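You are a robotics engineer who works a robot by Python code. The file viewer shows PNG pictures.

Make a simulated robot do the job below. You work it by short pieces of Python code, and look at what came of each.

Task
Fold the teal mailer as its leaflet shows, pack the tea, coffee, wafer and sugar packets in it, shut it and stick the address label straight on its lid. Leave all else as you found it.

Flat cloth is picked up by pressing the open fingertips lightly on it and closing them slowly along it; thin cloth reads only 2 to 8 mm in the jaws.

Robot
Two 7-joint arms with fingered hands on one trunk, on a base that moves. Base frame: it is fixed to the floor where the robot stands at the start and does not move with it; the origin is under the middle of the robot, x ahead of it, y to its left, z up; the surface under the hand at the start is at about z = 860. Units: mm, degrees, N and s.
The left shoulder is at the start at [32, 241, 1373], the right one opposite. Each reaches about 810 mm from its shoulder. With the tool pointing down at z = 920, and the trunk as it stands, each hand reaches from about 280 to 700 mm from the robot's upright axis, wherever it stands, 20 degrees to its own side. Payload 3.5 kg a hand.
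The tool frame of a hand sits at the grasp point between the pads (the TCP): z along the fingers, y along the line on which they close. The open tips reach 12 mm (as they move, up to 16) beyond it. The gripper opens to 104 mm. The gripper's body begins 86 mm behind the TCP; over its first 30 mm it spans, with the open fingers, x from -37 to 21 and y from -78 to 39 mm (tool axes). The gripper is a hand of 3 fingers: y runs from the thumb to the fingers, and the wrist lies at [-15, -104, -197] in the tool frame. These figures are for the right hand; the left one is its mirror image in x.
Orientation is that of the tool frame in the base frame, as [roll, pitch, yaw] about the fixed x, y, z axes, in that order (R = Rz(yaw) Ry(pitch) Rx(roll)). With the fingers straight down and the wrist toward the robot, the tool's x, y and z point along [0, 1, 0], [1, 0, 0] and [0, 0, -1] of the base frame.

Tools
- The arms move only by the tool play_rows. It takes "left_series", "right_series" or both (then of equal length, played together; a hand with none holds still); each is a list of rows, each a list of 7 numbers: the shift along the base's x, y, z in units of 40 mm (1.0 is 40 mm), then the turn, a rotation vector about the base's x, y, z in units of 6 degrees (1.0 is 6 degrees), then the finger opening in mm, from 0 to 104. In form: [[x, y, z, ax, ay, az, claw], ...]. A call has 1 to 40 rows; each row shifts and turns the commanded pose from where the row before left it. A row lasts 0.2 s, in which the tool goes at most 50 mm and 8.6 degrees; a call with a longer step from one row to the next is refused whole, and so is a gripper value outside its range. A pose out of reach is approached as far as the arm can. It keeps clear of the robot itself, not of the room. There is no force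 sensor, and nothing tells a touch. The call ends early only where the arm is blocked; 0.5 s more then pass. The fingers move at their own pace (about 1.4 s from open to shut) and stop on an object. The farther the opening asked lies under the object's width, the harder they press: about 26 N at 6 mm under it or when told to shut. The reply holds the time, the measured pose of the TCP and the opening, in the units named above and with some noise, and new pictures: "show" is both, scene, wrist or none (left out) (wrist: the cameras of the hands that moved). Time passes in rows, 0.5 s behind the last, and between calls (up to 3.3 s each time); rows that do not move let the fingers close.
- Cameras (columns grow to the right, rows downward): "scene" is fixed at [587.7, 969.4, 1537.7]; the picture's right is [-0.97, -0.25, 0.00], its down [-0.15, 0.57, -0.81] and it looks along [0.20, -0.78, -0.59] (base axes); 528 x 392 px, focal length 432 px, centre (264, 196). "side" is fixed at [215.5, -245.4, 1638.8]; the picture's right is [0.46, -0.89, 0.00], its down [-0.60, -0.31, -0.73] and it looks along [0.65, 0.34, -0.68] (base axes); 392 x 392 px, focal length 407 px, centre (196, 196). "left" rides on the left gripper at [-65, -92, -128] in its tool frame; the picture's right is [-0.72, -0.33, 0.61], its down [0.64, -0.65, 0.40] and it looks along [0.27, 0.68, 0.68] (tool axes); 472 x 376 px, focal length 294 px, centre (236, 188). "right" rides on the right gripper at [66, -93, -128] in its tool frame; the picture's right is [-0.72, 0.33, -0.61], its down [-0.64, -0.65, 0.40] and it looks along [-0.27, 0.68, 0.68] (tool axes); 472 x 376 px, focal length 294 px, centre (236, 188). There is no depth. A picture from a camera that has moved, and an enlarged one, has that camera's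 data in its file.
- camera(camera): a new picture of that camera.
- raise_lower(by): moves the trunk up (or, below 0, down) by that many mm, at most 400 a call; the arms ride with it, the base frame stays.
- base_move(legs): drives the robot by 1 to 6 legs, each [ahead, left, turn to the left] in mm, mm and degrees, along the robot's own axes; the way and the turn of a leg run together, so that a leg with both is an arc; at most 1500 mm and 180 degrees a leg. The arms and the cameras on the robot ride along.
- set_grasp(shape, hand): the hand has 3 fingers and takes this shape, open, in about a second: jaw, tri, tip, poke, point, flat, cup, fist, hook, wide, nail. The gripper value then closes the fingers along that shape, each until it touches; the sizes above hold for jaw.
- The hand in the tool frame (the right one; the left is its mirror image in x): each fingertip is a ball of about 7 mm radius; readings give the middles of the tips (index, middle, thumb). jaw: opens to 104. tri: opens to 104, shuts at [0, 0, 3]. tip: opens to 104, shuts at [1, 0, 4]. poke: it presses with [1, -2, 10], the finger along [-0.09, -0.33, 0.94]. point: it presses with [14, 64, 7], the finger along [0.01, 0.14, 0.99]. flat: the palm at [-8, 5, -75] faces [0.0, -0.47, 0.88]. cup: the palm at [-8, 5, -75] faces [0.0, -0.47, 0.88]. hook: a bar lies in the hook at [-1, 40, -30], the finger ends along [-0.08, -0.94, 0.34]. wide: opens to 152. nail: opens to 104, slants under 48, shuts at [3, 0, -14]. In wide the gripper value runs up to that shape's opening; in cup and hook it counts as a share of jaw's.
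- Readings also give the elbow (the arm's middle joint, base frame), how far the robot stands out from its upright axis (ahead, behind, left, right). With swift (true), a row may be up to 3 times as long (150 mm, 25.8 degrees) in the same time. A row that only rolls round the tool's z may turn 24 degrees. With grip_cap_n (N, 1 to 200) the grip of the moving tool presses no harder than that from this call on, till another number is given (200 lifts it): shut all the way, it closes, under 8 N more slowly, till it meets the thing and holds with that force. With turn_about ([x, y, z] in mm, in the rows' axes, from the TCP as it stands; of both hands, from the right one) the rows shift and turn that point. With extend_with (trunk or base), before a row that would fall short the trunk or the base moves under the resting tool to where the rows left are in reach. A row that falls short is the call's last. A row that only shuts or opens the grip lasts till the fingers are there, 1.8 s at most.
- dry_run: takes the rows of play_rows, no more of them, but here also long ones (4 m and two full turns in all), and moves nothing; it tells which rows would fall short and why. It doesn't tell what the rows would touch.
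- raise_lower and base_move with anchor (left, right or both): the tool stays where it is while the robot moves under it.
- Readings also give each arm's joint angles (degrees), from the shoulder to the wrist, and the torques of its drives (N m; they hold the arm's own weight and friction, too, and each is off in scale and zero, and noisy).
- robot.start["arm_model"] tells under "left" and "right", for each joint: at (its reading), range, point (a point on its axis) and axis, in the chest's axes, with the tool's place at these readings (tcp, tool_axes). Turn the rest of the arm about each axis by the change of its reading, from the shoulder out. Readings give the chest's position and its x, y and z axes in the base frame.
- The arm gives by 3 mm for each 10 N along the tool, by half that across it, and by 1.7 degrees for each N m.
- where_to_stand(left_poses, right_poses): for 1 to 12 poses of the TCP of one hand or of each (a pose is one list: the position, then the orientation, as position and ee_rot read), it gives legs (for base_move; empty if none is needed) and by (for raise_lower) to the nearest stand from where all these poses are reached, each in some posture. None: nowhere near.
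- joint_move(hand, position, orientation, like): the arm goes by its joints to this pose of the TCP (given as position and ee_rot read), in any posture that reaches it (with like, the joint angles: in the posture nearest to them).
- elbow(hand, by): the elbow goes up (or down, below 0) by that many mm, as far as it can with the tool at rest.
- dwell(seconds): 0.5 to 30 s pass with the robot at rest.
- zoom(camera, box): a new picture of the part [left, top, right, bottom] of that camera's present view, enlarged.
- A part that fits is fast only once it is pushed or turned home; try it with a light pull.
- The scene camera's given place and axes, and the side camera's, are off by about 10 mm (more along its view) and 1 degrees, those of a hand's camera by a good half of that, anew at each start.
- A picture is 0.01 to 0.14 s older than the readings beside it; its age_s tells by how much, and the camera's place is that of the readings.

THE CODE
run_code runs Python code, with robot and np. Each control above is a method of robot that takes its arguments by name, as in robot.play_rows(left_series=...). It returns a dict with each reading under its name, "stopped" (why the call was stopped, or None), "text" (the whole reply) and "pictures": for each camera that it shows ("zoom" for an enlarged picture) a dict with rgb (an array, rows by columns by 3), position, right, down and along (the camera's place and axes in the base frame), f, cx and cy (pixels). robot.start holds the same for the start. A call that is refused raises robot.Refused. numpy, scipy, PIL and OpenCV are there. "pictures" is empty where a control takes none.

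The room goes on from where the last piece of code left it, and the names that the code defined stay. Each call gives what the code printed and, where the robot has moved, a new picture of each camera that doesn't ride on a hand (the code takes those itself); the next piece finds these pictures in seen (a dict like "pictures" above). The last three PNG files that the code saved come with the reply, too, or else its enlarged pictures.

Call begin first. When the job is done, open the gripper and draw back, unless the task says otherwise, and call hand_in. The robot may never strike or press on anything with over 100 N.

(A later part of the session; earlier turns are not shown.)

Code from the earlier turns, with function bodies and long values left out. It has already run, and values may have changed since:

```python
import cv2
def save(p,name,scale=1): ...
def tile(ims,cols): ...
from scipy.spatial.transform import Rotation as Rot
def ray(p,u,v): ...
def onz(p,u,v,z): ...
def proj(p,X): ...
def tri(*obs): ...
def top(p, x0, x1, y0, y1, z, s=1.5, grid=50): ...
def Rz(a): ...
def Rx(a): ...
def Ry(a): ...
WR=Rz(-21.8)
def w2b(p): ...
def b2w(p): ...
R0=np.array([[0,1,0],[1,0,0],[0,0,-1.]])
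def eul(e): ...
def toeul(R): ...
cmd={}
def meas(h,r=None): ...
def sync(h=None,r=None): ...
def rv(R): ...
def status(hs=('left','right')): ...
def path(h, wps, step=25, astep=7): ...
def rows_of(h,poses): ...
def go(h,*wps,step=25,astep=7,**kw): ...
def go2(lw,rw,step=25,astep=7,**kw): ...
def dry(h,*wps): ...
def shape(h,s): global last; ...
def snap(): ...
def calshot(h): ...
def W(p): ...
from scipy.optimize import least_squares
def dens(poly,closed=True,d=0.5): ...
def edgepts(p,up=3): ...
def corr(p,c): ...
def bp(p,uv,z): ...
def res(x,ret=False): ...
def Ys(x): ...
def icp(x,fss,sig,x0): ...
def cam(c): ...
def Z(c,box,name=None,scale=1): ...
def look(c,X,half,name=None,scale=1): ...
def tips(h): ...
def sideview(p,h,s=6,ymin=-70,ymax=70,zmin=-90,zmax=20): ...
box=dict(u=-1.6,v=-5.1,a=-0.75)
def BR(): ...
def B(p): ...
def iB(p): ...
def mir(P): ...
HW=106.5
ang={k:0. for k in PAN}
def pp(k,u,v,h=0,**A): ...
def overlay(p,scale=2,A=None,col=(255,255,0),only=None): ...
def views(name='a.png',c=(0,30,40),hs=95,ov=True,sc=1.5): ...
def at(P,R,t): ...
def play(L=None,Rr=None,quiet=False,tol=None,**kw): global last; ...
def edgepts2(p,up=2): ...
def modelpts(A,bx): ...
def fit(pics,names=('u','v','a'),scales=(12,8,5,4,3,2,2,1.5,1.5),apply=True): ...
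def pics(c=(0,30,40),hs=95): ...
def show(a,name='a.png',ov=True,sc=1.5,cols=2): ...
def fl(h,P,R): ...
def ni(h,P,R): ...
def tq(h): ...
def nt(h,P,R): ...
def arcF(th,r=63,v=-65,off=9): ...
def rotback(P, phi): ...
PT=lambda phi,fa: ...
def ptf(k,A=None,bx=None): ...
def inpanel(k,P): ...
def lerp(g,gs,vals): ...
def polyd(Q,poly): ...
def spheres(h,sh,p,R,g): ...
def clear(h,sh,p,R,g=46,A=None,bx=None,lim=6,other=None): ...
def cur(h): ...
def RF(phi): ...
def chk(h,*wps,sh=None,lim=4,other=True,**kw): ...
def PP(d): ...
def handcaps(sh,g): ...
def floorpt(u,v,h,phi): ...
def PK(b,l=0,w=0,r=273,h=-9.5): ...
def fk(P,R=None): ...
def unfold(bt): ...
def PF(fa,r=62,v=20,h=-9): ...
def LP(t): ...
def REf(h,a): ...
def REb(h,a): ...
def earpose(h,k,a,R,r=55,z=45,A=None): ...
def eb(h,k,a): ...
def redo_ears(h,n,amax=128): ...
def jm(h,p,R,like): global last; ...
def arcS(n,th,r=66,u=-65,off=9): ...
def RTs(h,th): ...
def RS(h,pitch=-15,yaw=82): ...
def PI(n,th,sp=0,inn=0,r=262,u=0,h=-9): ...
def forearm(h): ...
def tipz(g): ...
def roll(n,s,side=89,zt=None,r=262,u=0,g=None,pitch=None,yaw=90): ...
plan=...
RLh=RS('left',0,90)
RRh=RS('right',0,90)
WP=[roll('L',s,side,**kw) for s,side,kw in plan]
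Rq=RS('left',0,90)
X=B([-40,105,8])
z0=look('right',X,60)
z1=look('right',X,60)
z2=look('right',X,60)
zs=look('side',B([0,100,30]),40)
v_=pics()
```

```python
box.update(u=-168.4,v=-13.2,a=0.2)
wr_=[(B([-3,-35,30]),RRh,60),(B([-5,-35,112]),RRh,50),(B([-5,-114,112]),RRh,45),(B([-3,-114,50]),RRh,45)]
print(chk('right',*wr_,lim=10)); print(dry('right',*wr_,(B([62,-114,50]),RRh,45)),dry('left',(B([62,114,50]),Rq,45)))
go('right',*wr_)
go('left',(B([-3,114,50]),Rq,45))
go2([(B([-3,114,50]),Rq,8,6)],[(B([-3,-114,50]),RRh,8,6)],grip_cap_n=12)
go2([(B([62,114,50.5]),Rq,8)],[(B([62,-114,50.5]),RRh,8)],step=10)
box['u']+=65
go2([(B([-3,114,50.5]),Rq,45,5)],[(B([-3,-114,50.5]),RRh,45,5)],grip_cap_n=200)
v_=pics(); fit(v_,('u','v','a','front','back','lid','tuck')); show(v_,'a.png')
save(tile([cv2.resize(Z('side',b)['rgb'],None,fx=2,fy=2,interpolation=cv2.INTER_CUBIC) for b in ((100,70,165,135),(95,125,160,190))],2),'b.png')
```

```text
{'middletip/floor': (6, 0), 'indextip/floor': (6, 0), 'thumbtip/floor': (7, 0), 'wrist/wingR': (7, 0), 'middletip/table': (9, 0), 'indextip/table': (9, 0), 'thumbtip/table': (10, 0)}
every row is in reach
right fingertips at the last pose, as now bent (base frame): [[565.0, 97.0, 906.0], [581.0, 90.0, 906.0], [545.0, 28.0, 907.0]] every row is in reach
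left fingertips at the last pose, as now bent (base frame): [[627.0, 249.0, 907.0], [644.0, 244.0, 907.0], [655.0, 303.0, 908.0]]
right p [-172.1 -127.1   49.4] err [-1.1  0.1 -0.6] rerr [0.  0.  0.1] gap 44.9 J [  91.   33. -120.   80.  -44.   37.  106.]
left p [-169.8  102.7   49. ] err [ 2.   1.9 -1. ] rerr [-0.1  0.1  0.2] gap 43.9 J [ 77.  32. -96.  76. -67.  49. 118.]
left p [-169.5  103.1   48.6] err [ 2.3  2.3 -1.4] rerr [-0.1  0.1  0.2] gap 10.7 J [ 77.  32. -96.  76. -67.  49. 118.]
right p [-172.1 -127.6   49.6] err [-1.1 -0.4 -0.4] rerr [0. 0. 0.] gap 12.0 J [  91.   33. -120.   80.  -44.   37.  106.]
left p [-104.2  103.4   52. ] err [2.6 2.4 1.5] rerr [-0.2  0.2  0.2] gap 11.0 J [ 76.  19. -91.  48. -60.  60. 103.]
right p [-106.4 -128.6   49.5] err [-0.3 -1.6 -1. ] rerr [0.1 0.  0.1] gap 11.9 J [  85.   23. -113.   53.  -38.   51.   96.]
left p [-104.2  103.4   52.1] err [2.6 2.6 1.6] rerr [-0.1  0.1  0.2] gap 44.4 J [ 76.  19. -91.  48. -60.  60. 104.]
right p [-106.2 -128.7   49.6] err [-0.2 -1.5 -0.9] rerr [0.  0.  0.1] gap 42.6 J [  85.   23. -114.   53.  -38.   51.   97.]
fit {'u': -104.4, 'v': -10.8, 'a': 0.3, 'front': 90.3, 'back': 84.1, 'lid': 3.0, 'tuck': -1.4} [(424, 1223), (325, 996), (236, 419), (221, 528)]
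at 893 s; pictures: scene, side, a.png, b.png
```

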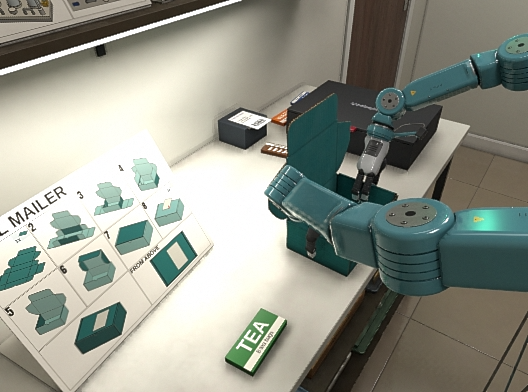

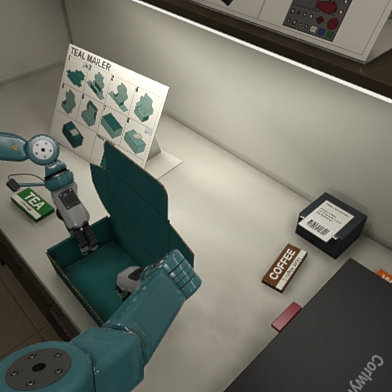

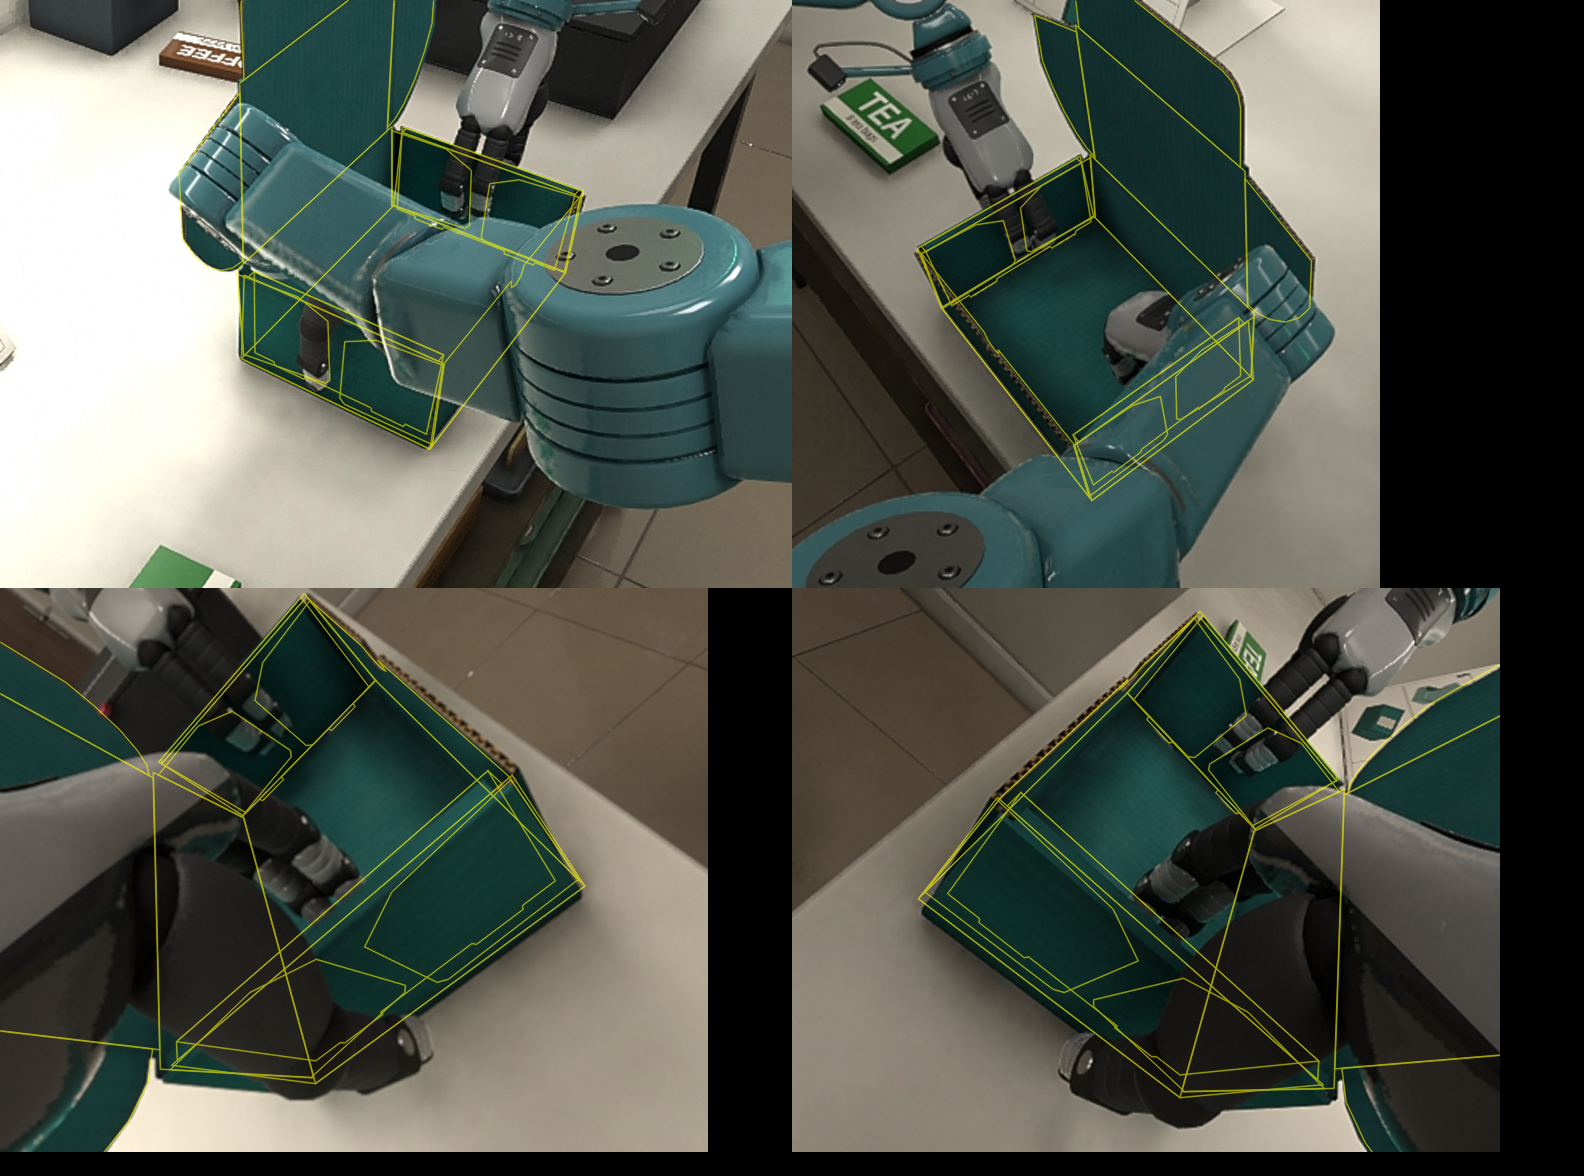

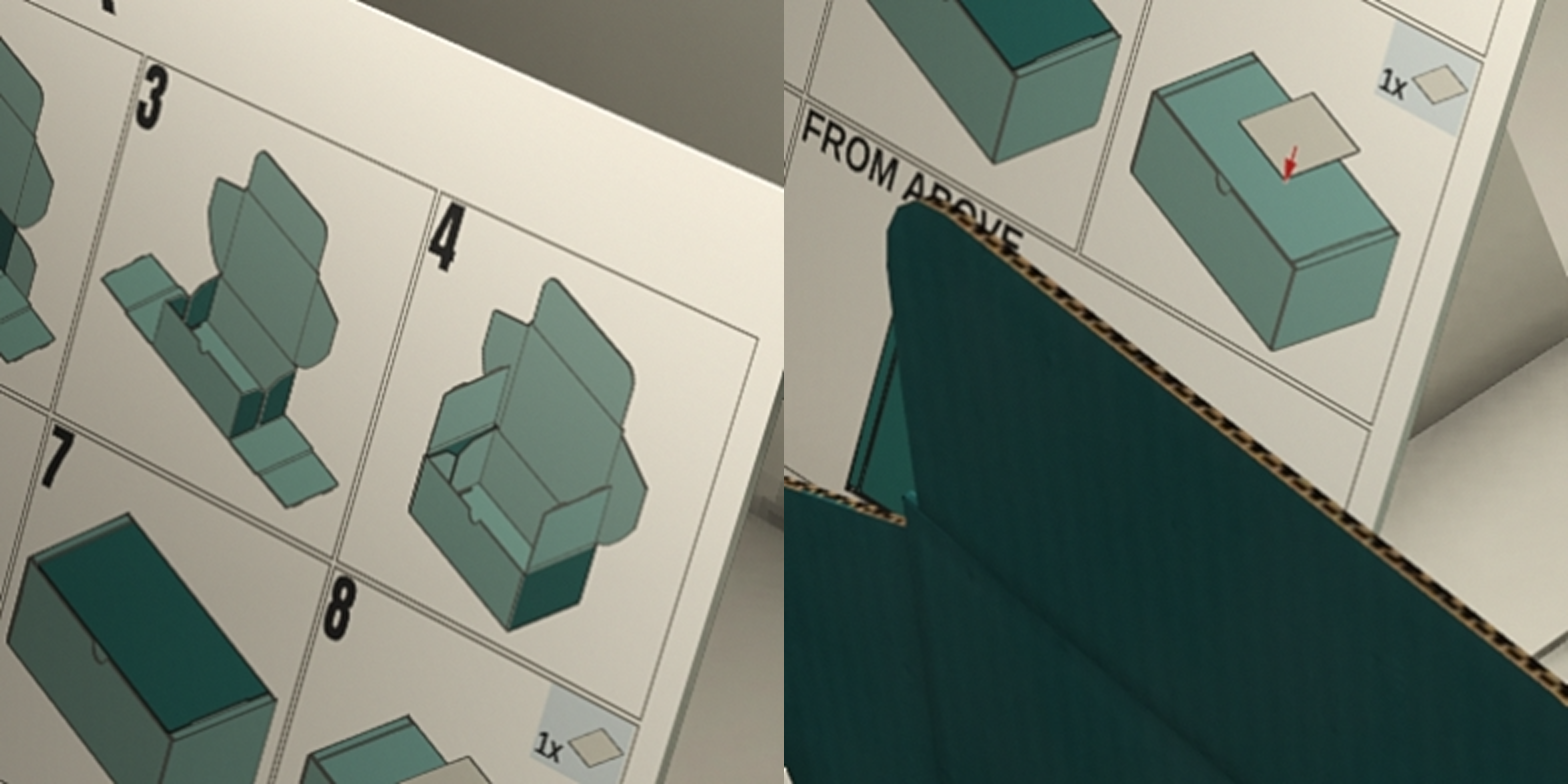

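```python
box.update(u=-104.0,v=-11.5,a=0.3); ang.update(front=88,back=85.5,lid=1.2,tuck=0)
go2([(B([-8,114,112]),Rq,45)],[(B([-8,-114,112]),RRh,45)])
last=robot.base_move(legs=[[60,0,0]],anchor='both'); sync(); print(last['robot x, y, heading'] if 'robot x, y, heading' in last else last['text'][-400:]); status()
wl=[(B([-8,45,112]),RLh,60),(B([-8,45,30]),RLh,60),(B([-8,45,8]),RLh,60)]
print(chk('left',*wl,lim=10), dry('left',*wl))
def wingpose(n,th,thh=None,al=55,r=50,uf=250,g=3):
    sg=1 if n=='L' else -1; thh=th if thh is None else thh
    P=pp('wing'+n,uf,sg*(HW+r),0,**{'wing'+n:th})
    R=BR()@Ry(90-ang['back']-ang['lid'])@Rz(sg*thh)@Rx(-sg*al)@R0
    return (at(P,R,[0,0,3]),R,g)
for th,thh in ((0,0),(10,25),(30,45),(60,60),(90,75),(105,85),(122,97)):
    q=wingpose('R',th,thh); print(th,q[0],q[0]+q[1]@[-15,-104,-197],clear('right','jaw',*q,A={'wingR':th},other=('left','jaw',B([-8,45,14]),RLh,60),lim=20))
```

```text
left p [-110.5  105.2  113.3] err [2.1 2.7 1.3] rerr [-0.1  0.1  0.2] gap 44.4 J [ 83.  25. -92.  59. -61.  61. 112.]
right p [-111.  -125.6  113. ] err [ 0.4 -0.1  1. ] rerr [ 0.  -0.1  0.1] gap 42.6 J [  94.   28. -115.   64.  -40.   52.  104.]
[149.9, 355.0, -20.8]
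left p [-108.1  105.   112.8] err [0. 0. 0.] rerr [0. 0. 0.] gap 44.4 J [ 84.  35. -95.  82. -66.  53. 124.]
right p [-109.5 -126.5  113.2] err [0. 0. 0.] rerr [0. 0. 0.] gap 42.6 J [  99.   36. -120.   86.  -45.   41.  113.]
{'thumb/spineL': (7, 12), 'thumb/inL': (7, 12), 'middletip/floor': (-5, 14), 'indextip/floor': (-5, 14), 'thumbtip/floor': (-4, 14), 'middletip/table': (-2, 14), 'indextip/table': (-2, 14), 'thumbtip/table': (-1, 14), 'index/floor': (5, 14), 'middle/floor': (5, 14), 'index/table': (8, 14), 'middle/table': (8, 14)} every row is in reach
left fingertips at the last pose, as now bent (base frame): [[595.0, 188.0, 864.0], [610.0, 181.0, 864.0], [622.0, 241.0, 865.0]]
0 [ -14.  -170.   175.3] [-111.1 -340.5  281.8] {'middletip/wingR': 0, 'thumbtip/wingR': 0, 'index/wingR': 13, 'indextip/wingR': 0, 'middle/wingR': 13, 'thumb/wingR': 10}
10 [ -23.7 -169.   175.9] [-183.1 -280.   286. ] {'middletip/wingR': -2, 'thumbtip/wingR': -1, 'index/wingR': 12, 'indextip/wingR': 1, 'middle/wingR': 10, 'thumb/wingR': 13}
30 [ -40.7 -162.7  176.9] [-228.1 -210.3  288.5] {'middletip/wingR': -2, 'thumbtip/wingR': -1, 'index/wingR': 12, 'indextip/wingR': 1, 'middle/wingR': 10, 'thumb/wingR': 13}
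60 [ -59.5 -144.   177.9] [-252.6 -139.9  289.9] {'middletip/wingR': 0, 'thumbtip/wingR': 0, 'index/wingR': 13, 'indextip/wingR': 0, 'middle/wingR': 13, 'thumb/wingR': 10}
90 [ -66.5 -118.4  178.3] [-251.8  -62.9  289.9] {'middletip/wingR': 1, 'thumbtip/wingR': 0, 'index/wingR': 13, 'indextip/wingR': -1, 'middle/wingR': 15, 'thumb/wingR': 6}
105 [ -65.  -105.1  178.2] [-237.7  -17.2  289. ] {'middletip/wingR': 1, 'thumbtip/wingR': 0, 'index/wingR': 12, 'indextip/wingR': -2, 'middle/wingR': 15, 'thumb/wingR': 4}
122 [-59.2 -91.  177.9] [-209.8   32.2  287.4] {'middletip/wingR': 2, 'thumbtip/wingR': 0, 'index/wingR': 11, 'indextip/wingR': -3, 'middle/wingR': 15, 'thumb/wingR': 2}
at 897 s; pictures: scene, side
```

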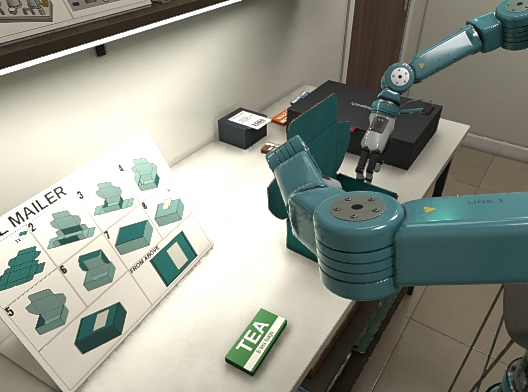

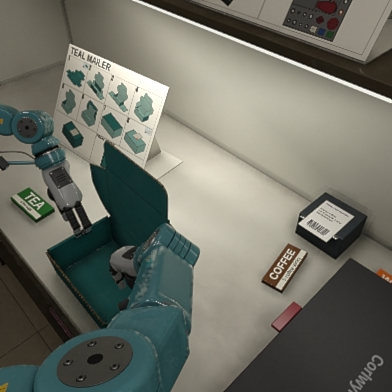

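```python
q0=wingpose('R',0,0,g=44)
arcW=((10,22),(20,35),(30,45),(45,52),(60,60),(75,68),(90,76),(105,86),(120,97))
pre=[(B([-20,-200,150]),RRh,44),(q0[0]+[-60,-75,25],q0[1],44),(q0[0]+[0,-60,25],q0[1],44),q0]
print(chk('right',*pre,lim=12))
print(dry('right',*pre,*[wingpose('R',a,b) for a,b in arcW]))
go('right',*pre[:2])
wl=[(B([-8,40,112]),RLh,60),(B([-8,40,30]),RLh,60),(B([-8,40,7]),RLh,60)]
go('left',*wl[:2]); go('left',wl[2],step=10)
print(dry('right',*pre[2:],*[wingpose('R',a,b) for a,b in arcW]))
v_=pics((40,-30,120),110); fit(v_,('u','v','a','back','lid','wingR')); show(v_,'a.png')
```

```text
{}
every row is in reach
right fingertips at the last pose, as now bent (base frame): [[605.0, 47.0, 1039.0], [596.0, 52.0, 1026.0], [630.0, 101.0, 1035.0]]
right p [ -74.4 -246.1  200.1] err [-0.4 -1.1 -0.2] rerr [0.2 0.1 0. ] gap 42.3 J [ 104.   68. -125.   98.  -14.   18.  164.]
left p [-113.    29.2   30.7] err [-0.8  0.8  0.7] rerr [-0.1  0.2  0.2] gap 59.0 J [ 75.  21. -98.  71. -71.  45. 125.]
left p [-110.7   27.4   14.2] err [ 1.5 -1.1  7.2] rerr [-0.2  0.1  0.2] gap 58.8 J [ 73.  19. -97.  67. -70.  44. 122.]
every row is in reach
right fingertips at the last pose, as now bent (base frame): [[605.0, 47.0, 1040.0], [596.0, 52.0, 1027.0], [630.0, 101.0, 1036.0]]
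fit {'u': -102.4, 'v': -11.3, 'a': 0.6, 'back': 84.3, 'lid': 3.1, 'wingR': 2.3} [(387, 952), (342, 1040), (238, 318), (282, 344)]
at 905 s; pictures: scene, side, a.png
```

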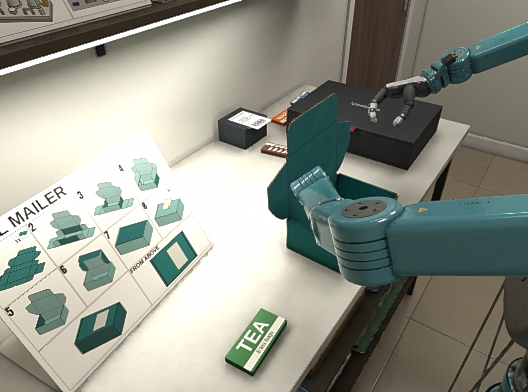

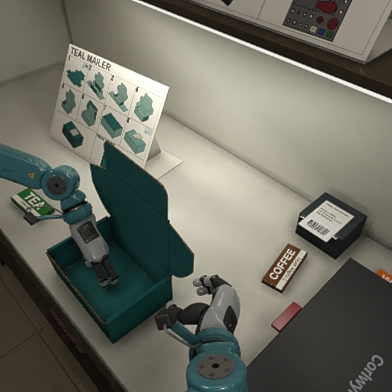

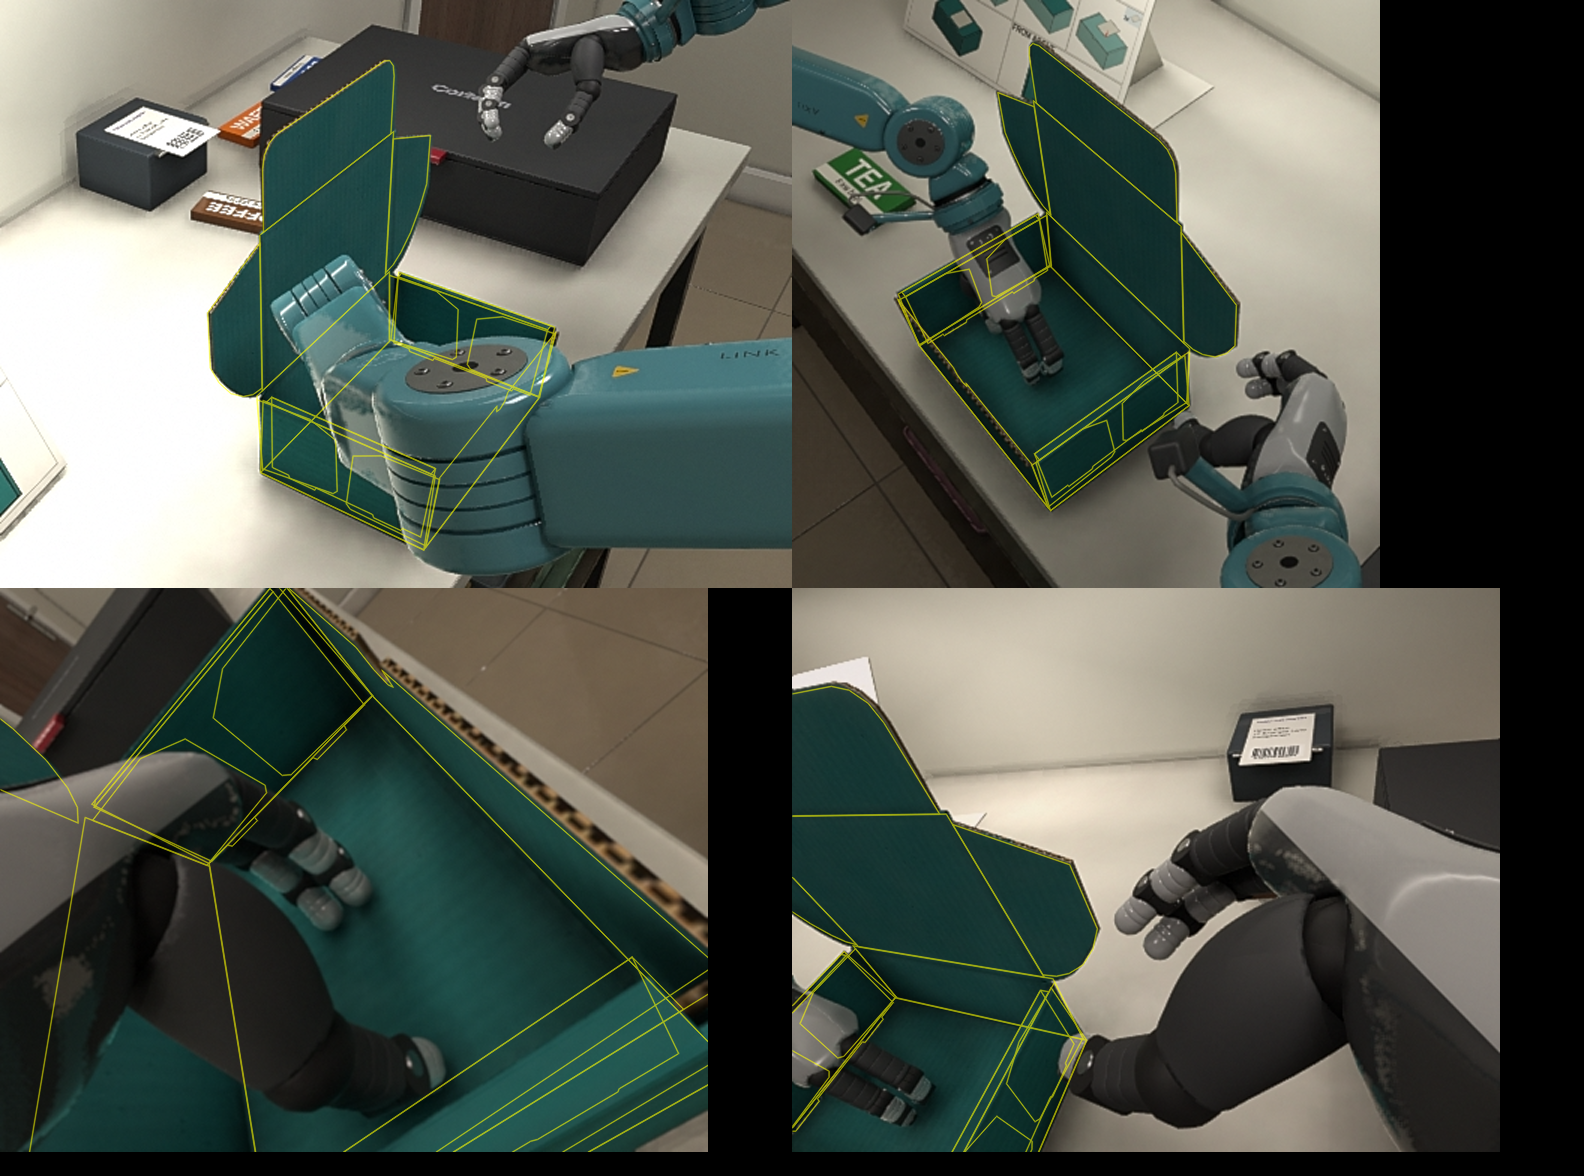

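```python
AM=robot.start['arm_model']
for h in ('right','left'):
    print(h, {k:v for k,v in AM[h].items()} if isinstance(AM[h],dict) else AM[h])
print([k for k in last.keys()])
```

```text
right {'at': [29.84, 19.1, -22.8, 122.73, 14.31, -106.12, 30.29], 'range': [[-66.0, 170.0], [-23.0, 147.0], [-147.0, 147.0], [2.0, 144.0], [-164.0, 164.0], [-115.0, 115.0], [-172.0, 172.0]], 'point': [[20.0, -173.5, 0.0], [20.0, -240.5, 0.0], [62.5, -270.1, -74.2], [186.6, -328.7, -237.2], [253.4, -287.7, -186.0], [342.6, -195.9, -46.5], [377.1, -195.9, -89.4]], 'axis': [[0.0, -1.0, 0.0], [-0.8674, 0.0, -0.4976], [0.4702, -0.3273, -0.8197], [0.186, -0.8711, 0.4545], [0.4715, 0.485, 0.7365], [0.3933, -0.8632, 0.3166], [0.6273, 0.0002, -0.7788]], 'slides': [False, False, False, False, False, False, False], 'tcp': [453.4, -180.8, -240.3], 'tool_axes': [[-0.0006, 1.0, -0.0003], [0.9995, 0.0007, 0.0323], [0.0323, -0.0002, -0.9995]]}
left {'at': [21.96, 4.24, -30.17, 131.36, -5.38, -114.53, 27.85], 'range': [[-66.0, 170.0], [-23.0, 147.0], [-147.0, 147.0], [2.0, 144.0], [-164.0, 164.0], [-115.0, 115.0], [-172.0, 172.0]], 'point': [[20.0, 173.5, 0.0], [20.0, 240.5, 0.0], [53.7, 247.2, -83.7], [155.9, 248.4, -270.7], [212.0, 202.6, -211.4], [281.3, 122.1, -54.6], [315.8, 122.2, -97.4]], 'axis': [[0.0, -1.0, 0.0], [0.9275, 0.0, 0.3739], [-0.3729, -0.0739, 0.9249], [-0.4423, -0.8621, -0.2472], [-0.3658, 0.4251, -0.828], [-0.3635, -0.8842, -0.2933], [-0.6275, -0.0003, 0.7786]], 'slides': [False, False, False, False, False, False, False], 'tcp': [392.1, 107.1, -248.4], 'tool_axes': [[-0.0003, 1.0, 0.0002], [0.9995, 0.0002, 0.0326], [0.0326, 0.0002, -0.9995]]}
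['stopped', 'text', 'time', 'left_position', 'left_ee_rot', 'left_finger_gap', 'left_shape', 'left_fingertips', 'left_joint angles', 'left_joint torques', 'left_elbow', 'right_position', 'right_ee_rot', 'right_finger_gap', 'right_shape', 'right_fingertips', 'right_joint angles', 'right_joint torques', 'right_elbow', "left joints allow a turn about the tool's z of", 'trunk travel left (down, up)', 'robot x, y, heading', 'stands out', 'chest position', 'chest axes', 'pictures']
at 905 s; pictures: none, as the robot has not moved
```

```python
def chest():
    return b2w(last['chest position']), WR.T@np.array(last['chest axes']).T
def FKa(h,q,ch=None):
    m=AM[h]; c,C=ch or chest(); R=np.eye(3); t=np.zeros(3); pts=[]
    for a,p0,ax,qq in zip(m['at'],m['point'],m['axis'],q):
        p0=np.array(p0); pts.append(c+C@(R@p0+t))
        ax=np.array(ax)/np.linalg.norm(ax); Q=Rot.from_rotvec(ax*(qq-a),degrees=True).as_matrix()
        t=R@(p0-Q@p0)+t; R=R@Q
    return c+C@(R@np.array(m['tcp'])+t), C@R@np.array(m['tool_axes']).T, np.array(pts)
for h in ('left','right'):
    p,R,pts=FKa(h,last[h+'_joint angles']); print(p-meas(h)[0], rv(R@meas(h)[1].T), pts[3], b2w(last[h+'_elbow']))
def IK(h,p,R,q0,w=0.05,ch=None):
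    rg=np.array(AM[h]['range']); q0=np.clip(np.array(q0,float),rg[:,0]+1,rg[:,1]-1)
    def f(q):
        pp_,RR_,_=FKa(h,q,ch); m=np.minimum(q-rg[:,0],rg[:,1]-q)
        return np.r_[pp_-p,3*rv(RR_@R.T),w*(q-q0),0.15*np.maximum(20-m,0)]
    r=least_squares(f,q0,bounds=(rg[:,0],rg[:,1])); return r.x, np.linalg.norm(r.fun[:6])
def track(h,wps,q,ch=None,pr=True):
    out=[]
    for x in wps:
        q,e=IK(h,x[0],x[1],q,ch=ch); out.append(q)
        if pr: print(q.round(0),round(e,1),'elbow',FKa(h,q,ch)[2][3].round(0))
    return out
ws=[(q0[0]+[0,-60,25],q0[1])]+[wingpose('R',a,b) for a,b in ((0,0),(20,35),(45,52),(75,68),(105,86),(120,97))]
print('as is'); track('right',ws,last['right_joint angles'])
print('natural'); track('right',ws,[45,30,-50,80,90,-20,0]);
```

```text
[-0.6 -1.2 -0.9] [-0.  -0.1 -0.2] [-282.2  313.5  313.6] [-282.8  315.6  313.8]
[ 0.2 -1.4 -0.4] [-0.  -0.2 -0. ] [-404.5 -514.5  429.1] [-401.5 -511.2  433.2]
as is
[ 103.   55. -127.   83.    2.   22.  156.] 0.1 elbow [-348. -476.  436.]
[  97.   50. -122.   85.    5.   13.  152.] 0.0 elbow [-325. -455.  417.]
[  85.   54. -106.  114.    8.  -47.  157.] 0.1 elbow [-345. -471.  382.]
[ 69.  46. -89. 121.   6. -79. 157.] 0.1 elbow [-332. -440.  327.]
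[  58.   31.  -77.  117.   -2. -104.  156.] 0.1 elbow [-318. -372.  266.]
[  39.    5.  -54.  102.  -34. -114.  137.] 0.2 elbow [-359. -243.  183.]
[  33.  -12.  -42.   89.  -55. -110.  133.] 0.2 elbow [-385. -160.  179.]
natural
[ 51.  53. -46.  83. 103. -43.  25.] 0.0 elbow [-382. -472.  302.]
[ 51.  47. -51.  85.  94. -37.  33.] 0.0 elbow [-367. -449.  285.]
[ 23.  29. -21. 114.  17. -61.  89.] 0.2 elbow [-429. -379.  176.]
[ 20.  17. -25. 121. -11. -76. 102.] 0.1 elbow [-440. -320.  148.]
[ 21.   5. -33. 117. -34. -89. 111.] 0.0 elbow [-435. -256.  140.]
[  25.   -8.  -38.  102.  -53. -100.  122.] 0.1 elbow [-417. -183.  155.]
[  30.  -16.  -37.   89.  -61. -106.  131.] 0.1 elbow [-400. -144.  176.]
at 905 s; pictures: none, as the robot has not moved
```

```python
box.update(u=-103.2,v=-11.5,a=0.4); ang.update(back=85,lid=2.2,wingR=1)
arcW=((10,22),(20,34),(30,42),(45,48),(60,54),(75,62),(90,70),(105,78),(120,86))
kw=dict(al=60,r=54)
q0=wingpose('R',1,0,g=40,**kw)
ws=[(q0[0]+[0,-60,25],q0[1])]+[wingpose('R',a,b,**kw) for a,b in ((0,0),)+arcW[1::2]+arcW[-1:]]
qs=track('right',ws,[45,30,-50,80,90,-20,0])
pfree=q0[0]+[-110,-140,70]
qf,e=IK('right',pfree,q0[1],[35,45,-35,100,70,-35,40]); print(qf,e)
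go('right',(pfree,cmd['right'][1],40))
jm('right',pfree,q0[1],qf)
pre=[(q0[0]+[0,-60,25],q0[1],40),q0]
print(chk('right',*pre,lim=12))
print(dry('right',*pre,*[wingpose('R',a,b,**kw) for a,b in arcW]))
```

```text
[ 47.  52. -42.  80. 110. -43.  19.] 0.0 elbow [-387. -469.  291.]
[ 47.  47. -47.  83. 101. -36.  27.] 0.0 elbow [-375. -449.  276.]
[ 17.  22. -12. 114.  19. -57.  79.] 0.2 elbow [-452. -349.  153.]
[ 12.   9. -14. 122.  -7. -66.  89.] 0.1 elbow [-476. -286.  130.]
[ 10.  -3. -22. 121. -34. -72.  99.] 0.1 elbow [-489. -219.  126.]
[ 18.  -6. -35. 110. -53. -88. 119.] 0.1 elbow [-453. -193.  139.]
[ 24.  -9. -40. 100. -57. -98. 128.] 0.1 elbow [-423. -179.  153.]
[ 10.2  57.2   6.9 100.7 104.8 -60.4  24. ] 0.08081897560272208
right p [-122.9 -313.7  244.5] err [ 1.1  0.3 -0.6] rerr [0.2 0.  0.1] gap 39.8 J [ 133.   82. -146.  102.  -26.   30.  174.]
right p [-125.7 -315.3  245.7] err [-1.7 -1.4  0.6] rerr [-0.3  0.   0.1] gap 40.0 J [ 10.  57.   7. 101. 104. -61.  24.]
{}
every row is in reach
right fingertips at the last pose, as now bent (base frame): [[612.0, 52.0, 1040.0], [603.0, 54.0, 1025.0], [624.0, 105.0, 1035.0]]
at 911 s; pictures: scene, side
```

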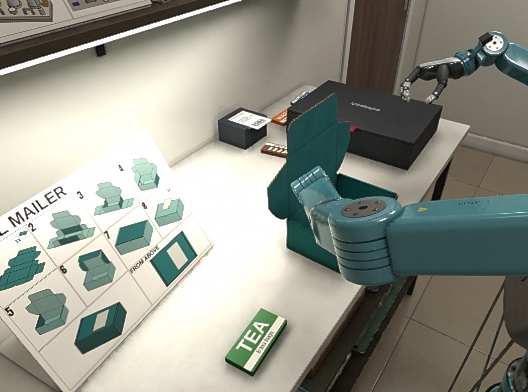

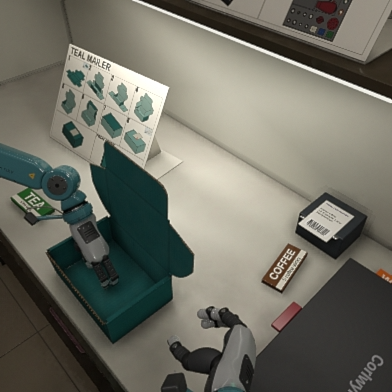

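```python
go('right',*pre)
go('right',(q0[0],q0[1],0,1),(q0[0],q0[1],0,2),grip_cap_n=18)
print(last['right_fingertips'], [iB(x) for x in tips('right')])
va=pics((40,-60,140),90)
go('right',*[wingpose('R',a,b,g=0,**kw) for a,b in arcW[:4]],step=8,astep=6)
ang['wingR']=42
v_=pics((40,-60,140),90); fit(v_,('u','v','a','back','lid','wingR')); show([va[0],va[3],v_[0],v_[3]],'a.png',ov=False); show(v_,'b.png')
```

```text
right p [ -12.8 -174.8  172.9] err [ 1.1 -0.8 -2.2] rerr [0.  0.1 0. ] gap 40.0 J [ 36.  34. -21.  82.  83. -52.  27.]
right p [ -11.3 -173.1  174.9] err [ 2.6  0.9 -0.2] rerr [0.2 0.1 0. ] gap 0.0 J [ 36.  34. -21.  82.  83. -52.  27.]
[[2.8, 1.9, 3.0], [-10.6, 3.3, 3.5], [0.0, -9.9, 3.2]] [array([  92.7, -158.2,  175.7]), array([  93.5, -164.4,  163.8]), array([  80.8, -159.5,  173.8])]
right p [ -51.6 -159.6  175.7] err [ 1.6 -2.  -1.3] rerr [ 0.3 -0.3 -0.8] gap 0.0 J [ 12.  12. -16. 122.  -8. -65.  94.]
fit {'u': -102.2, 'v': -10.5, 'a': 0.8, 'back': 86.1, 'lid': 4.3, 'wingR': 44.1} [(473, 1157), (309, 1008), (196, 272), (198, 204)]
at 919 s; pictures: scene, side, a.png, b.png
```

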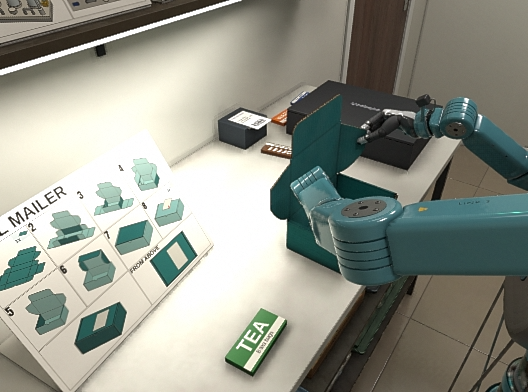

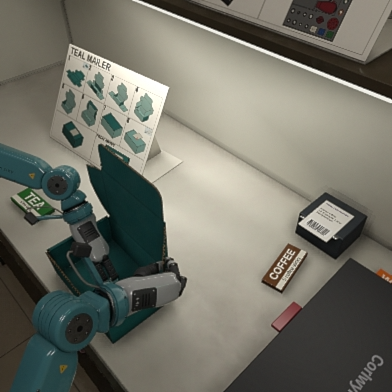

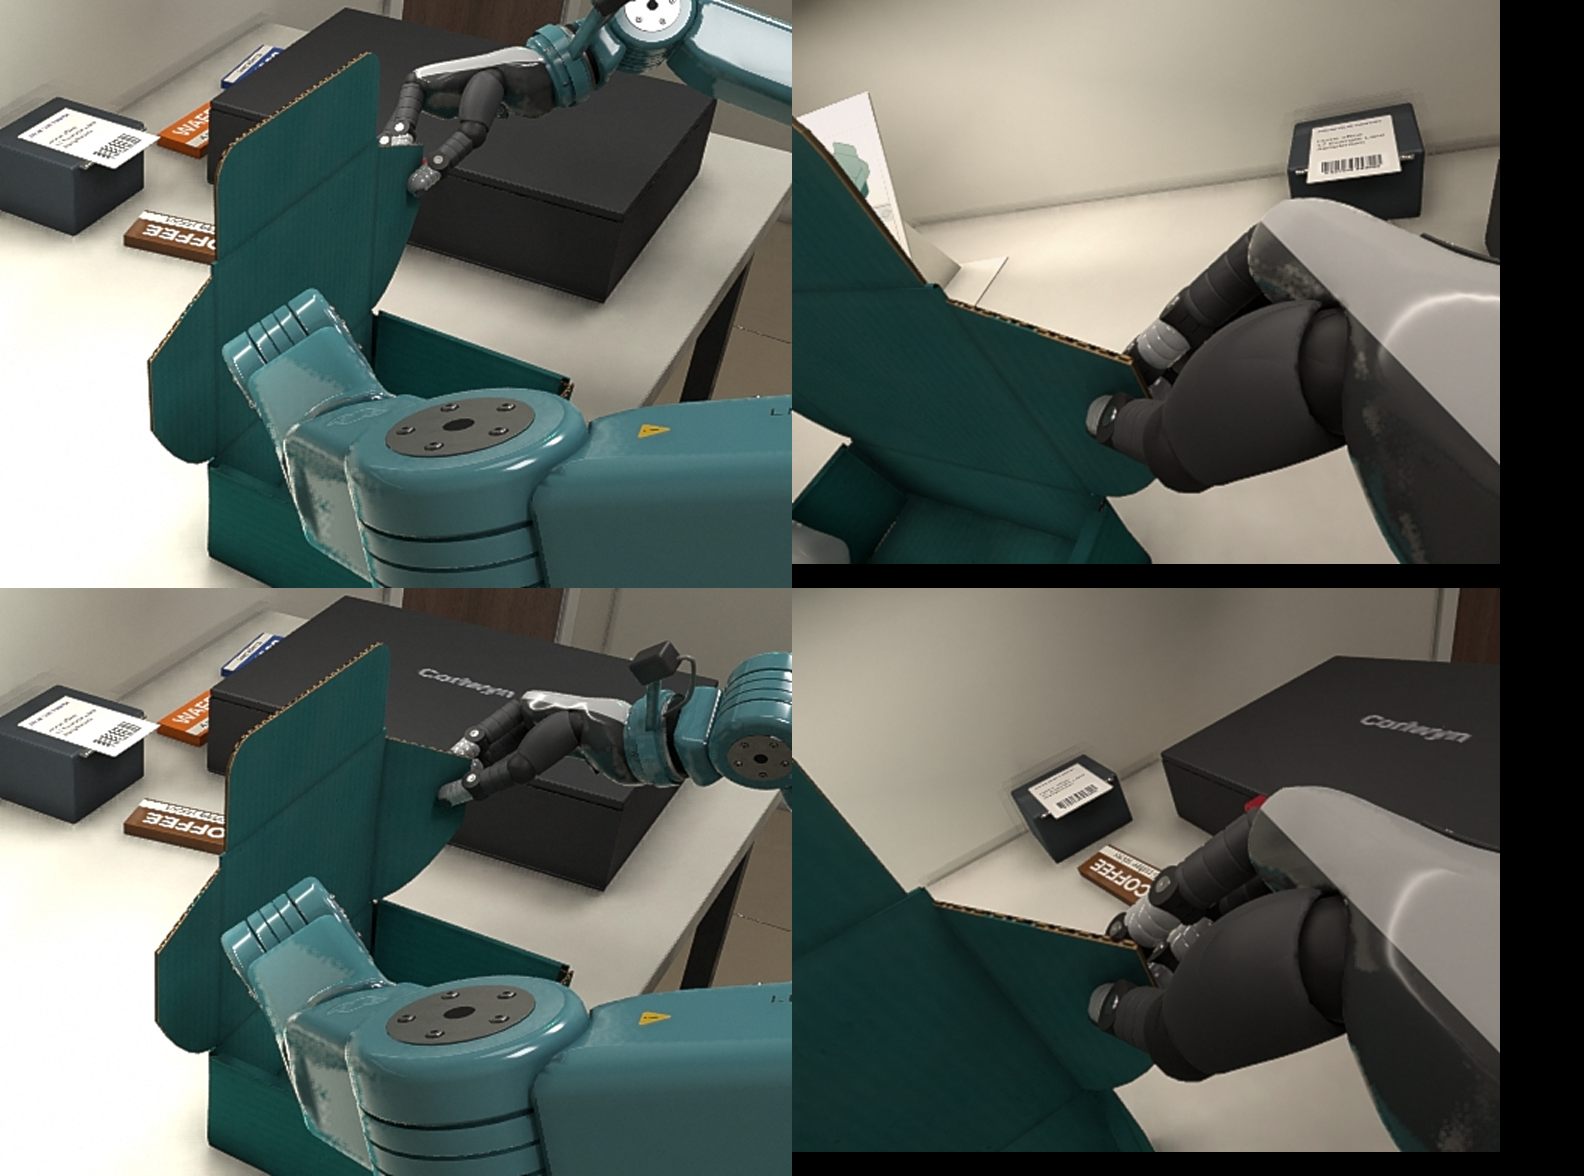

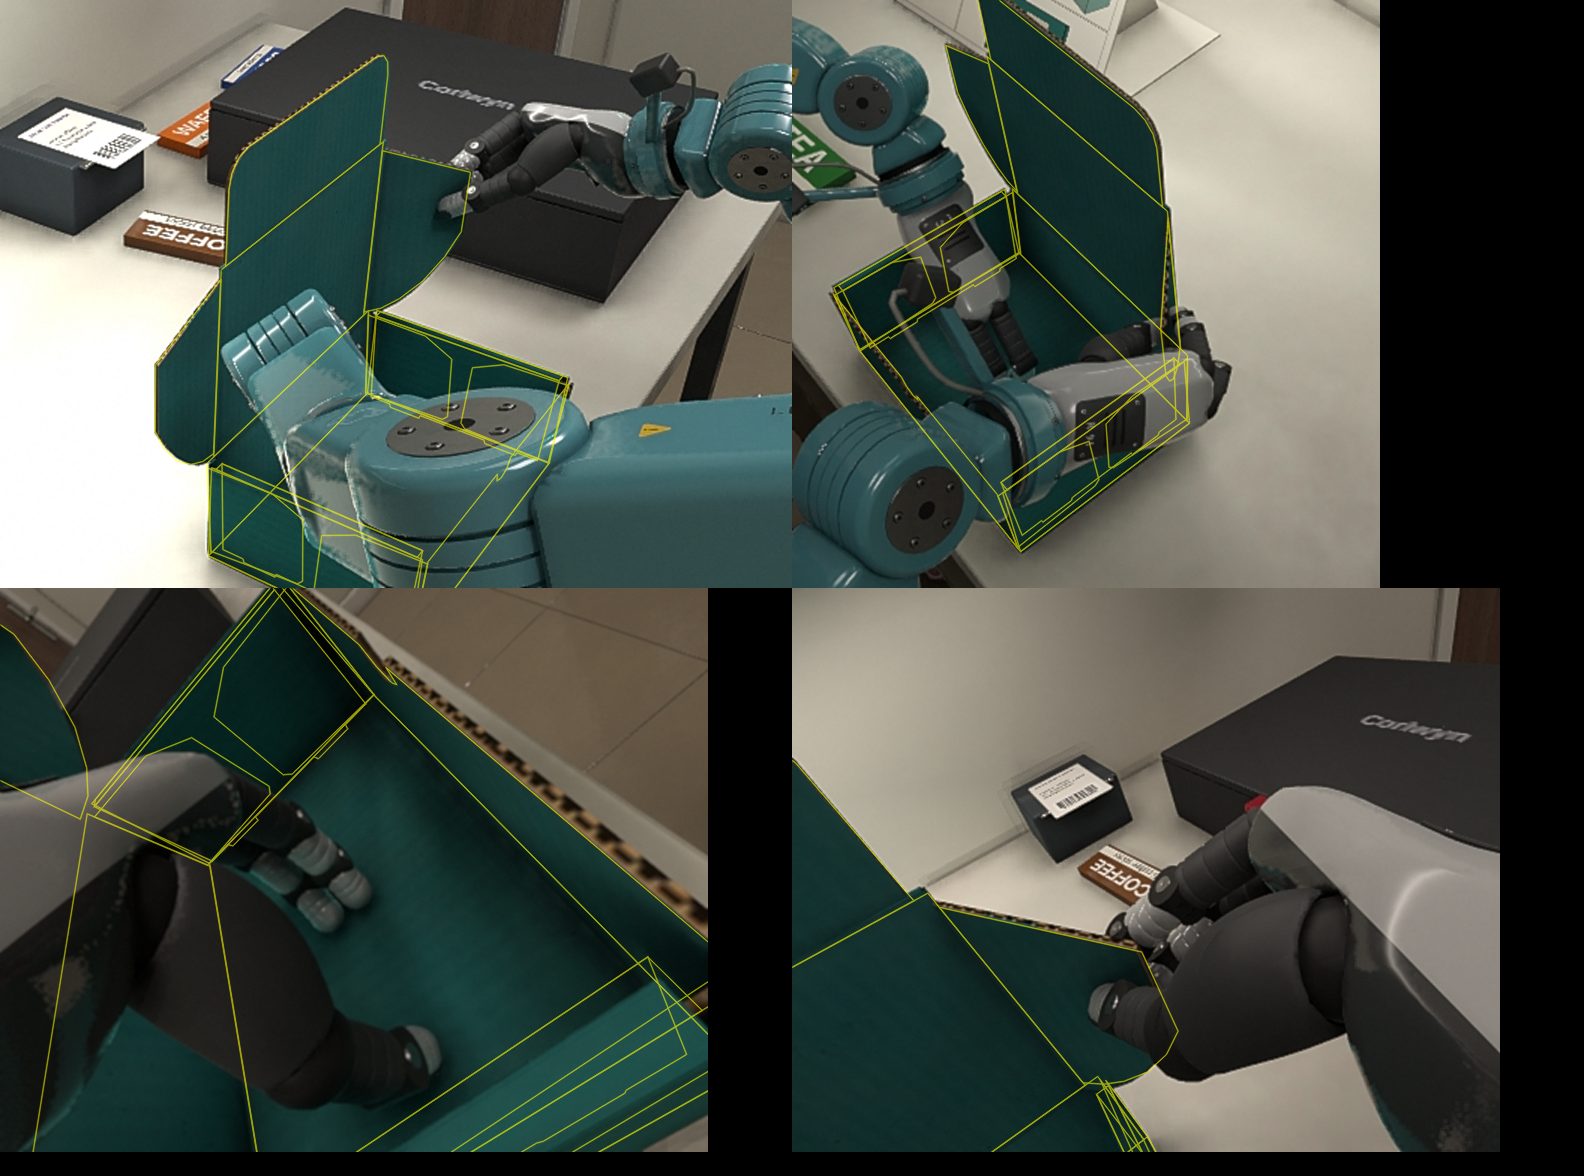

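```python
box.update(u=-103.0,v=-11.2,a=0.5); ang.update(back=85.3,lid=2.7)
go('right',*[wingpose('R',a,b,g=0,**kw) for a,b in arcW[4:-1]+((117,84),)],step=8,astep=6)
ang['wingR']=115
v_=pics((40,-60,140),90); fit(v_,('back','lid','wingR')); show(v_,'b.png')
ang.update(back=85.3,lid=2.7)
q=wingpose('R',92,70,g=0,**kw)
go('right',wingpose('R',105,78,g=0,**kw),wingpose('R',95,72,g=0,**kw),step=8)
go('right',(q[0],q[1],44,4))
ang['wingR']=90
v_=pics((40,-60,140),90); fit(v_,('back','lid','wingR')); show(v_,'a.png')
```

```text
right p [-63.2 -96.4 176.5] err [ 2.4 -3.2 -0.4] rerr [ 0.2 -0.6 -1.1] gap 0.0 J [ 24.  -6. -42. 102. -56. -97. 130.]
fit {'back': 84.9, 'lid': 5.4, 'wingR': 122.6} [(309, 1136), (201, 905), (144, 255), (58, 185)]
right p [ -69.  -115.1  175.9] err [ 2.  -1.5 -1.2] rerr [ 0.2 -0.4 -0.6] gap 0.0 J [ 22.   7. -42. 115. -41. -92. 125.]
right p [ -69.3 -114.2  176.8] err [ 1.8  2.2 -0.3] rerr [ 0.  -0.2 -0.1] gap 36.2 J [ 22.  10. -42. 116. -38. -90. 125.]
fit {'back': 85.3, 'lid': 5.8, 'wingR': 81.5} [(325, 1139), (214, 1001), (185, 278), (63, 240)]
at 924 s; pictures: scene, side, b.png, a.png
```

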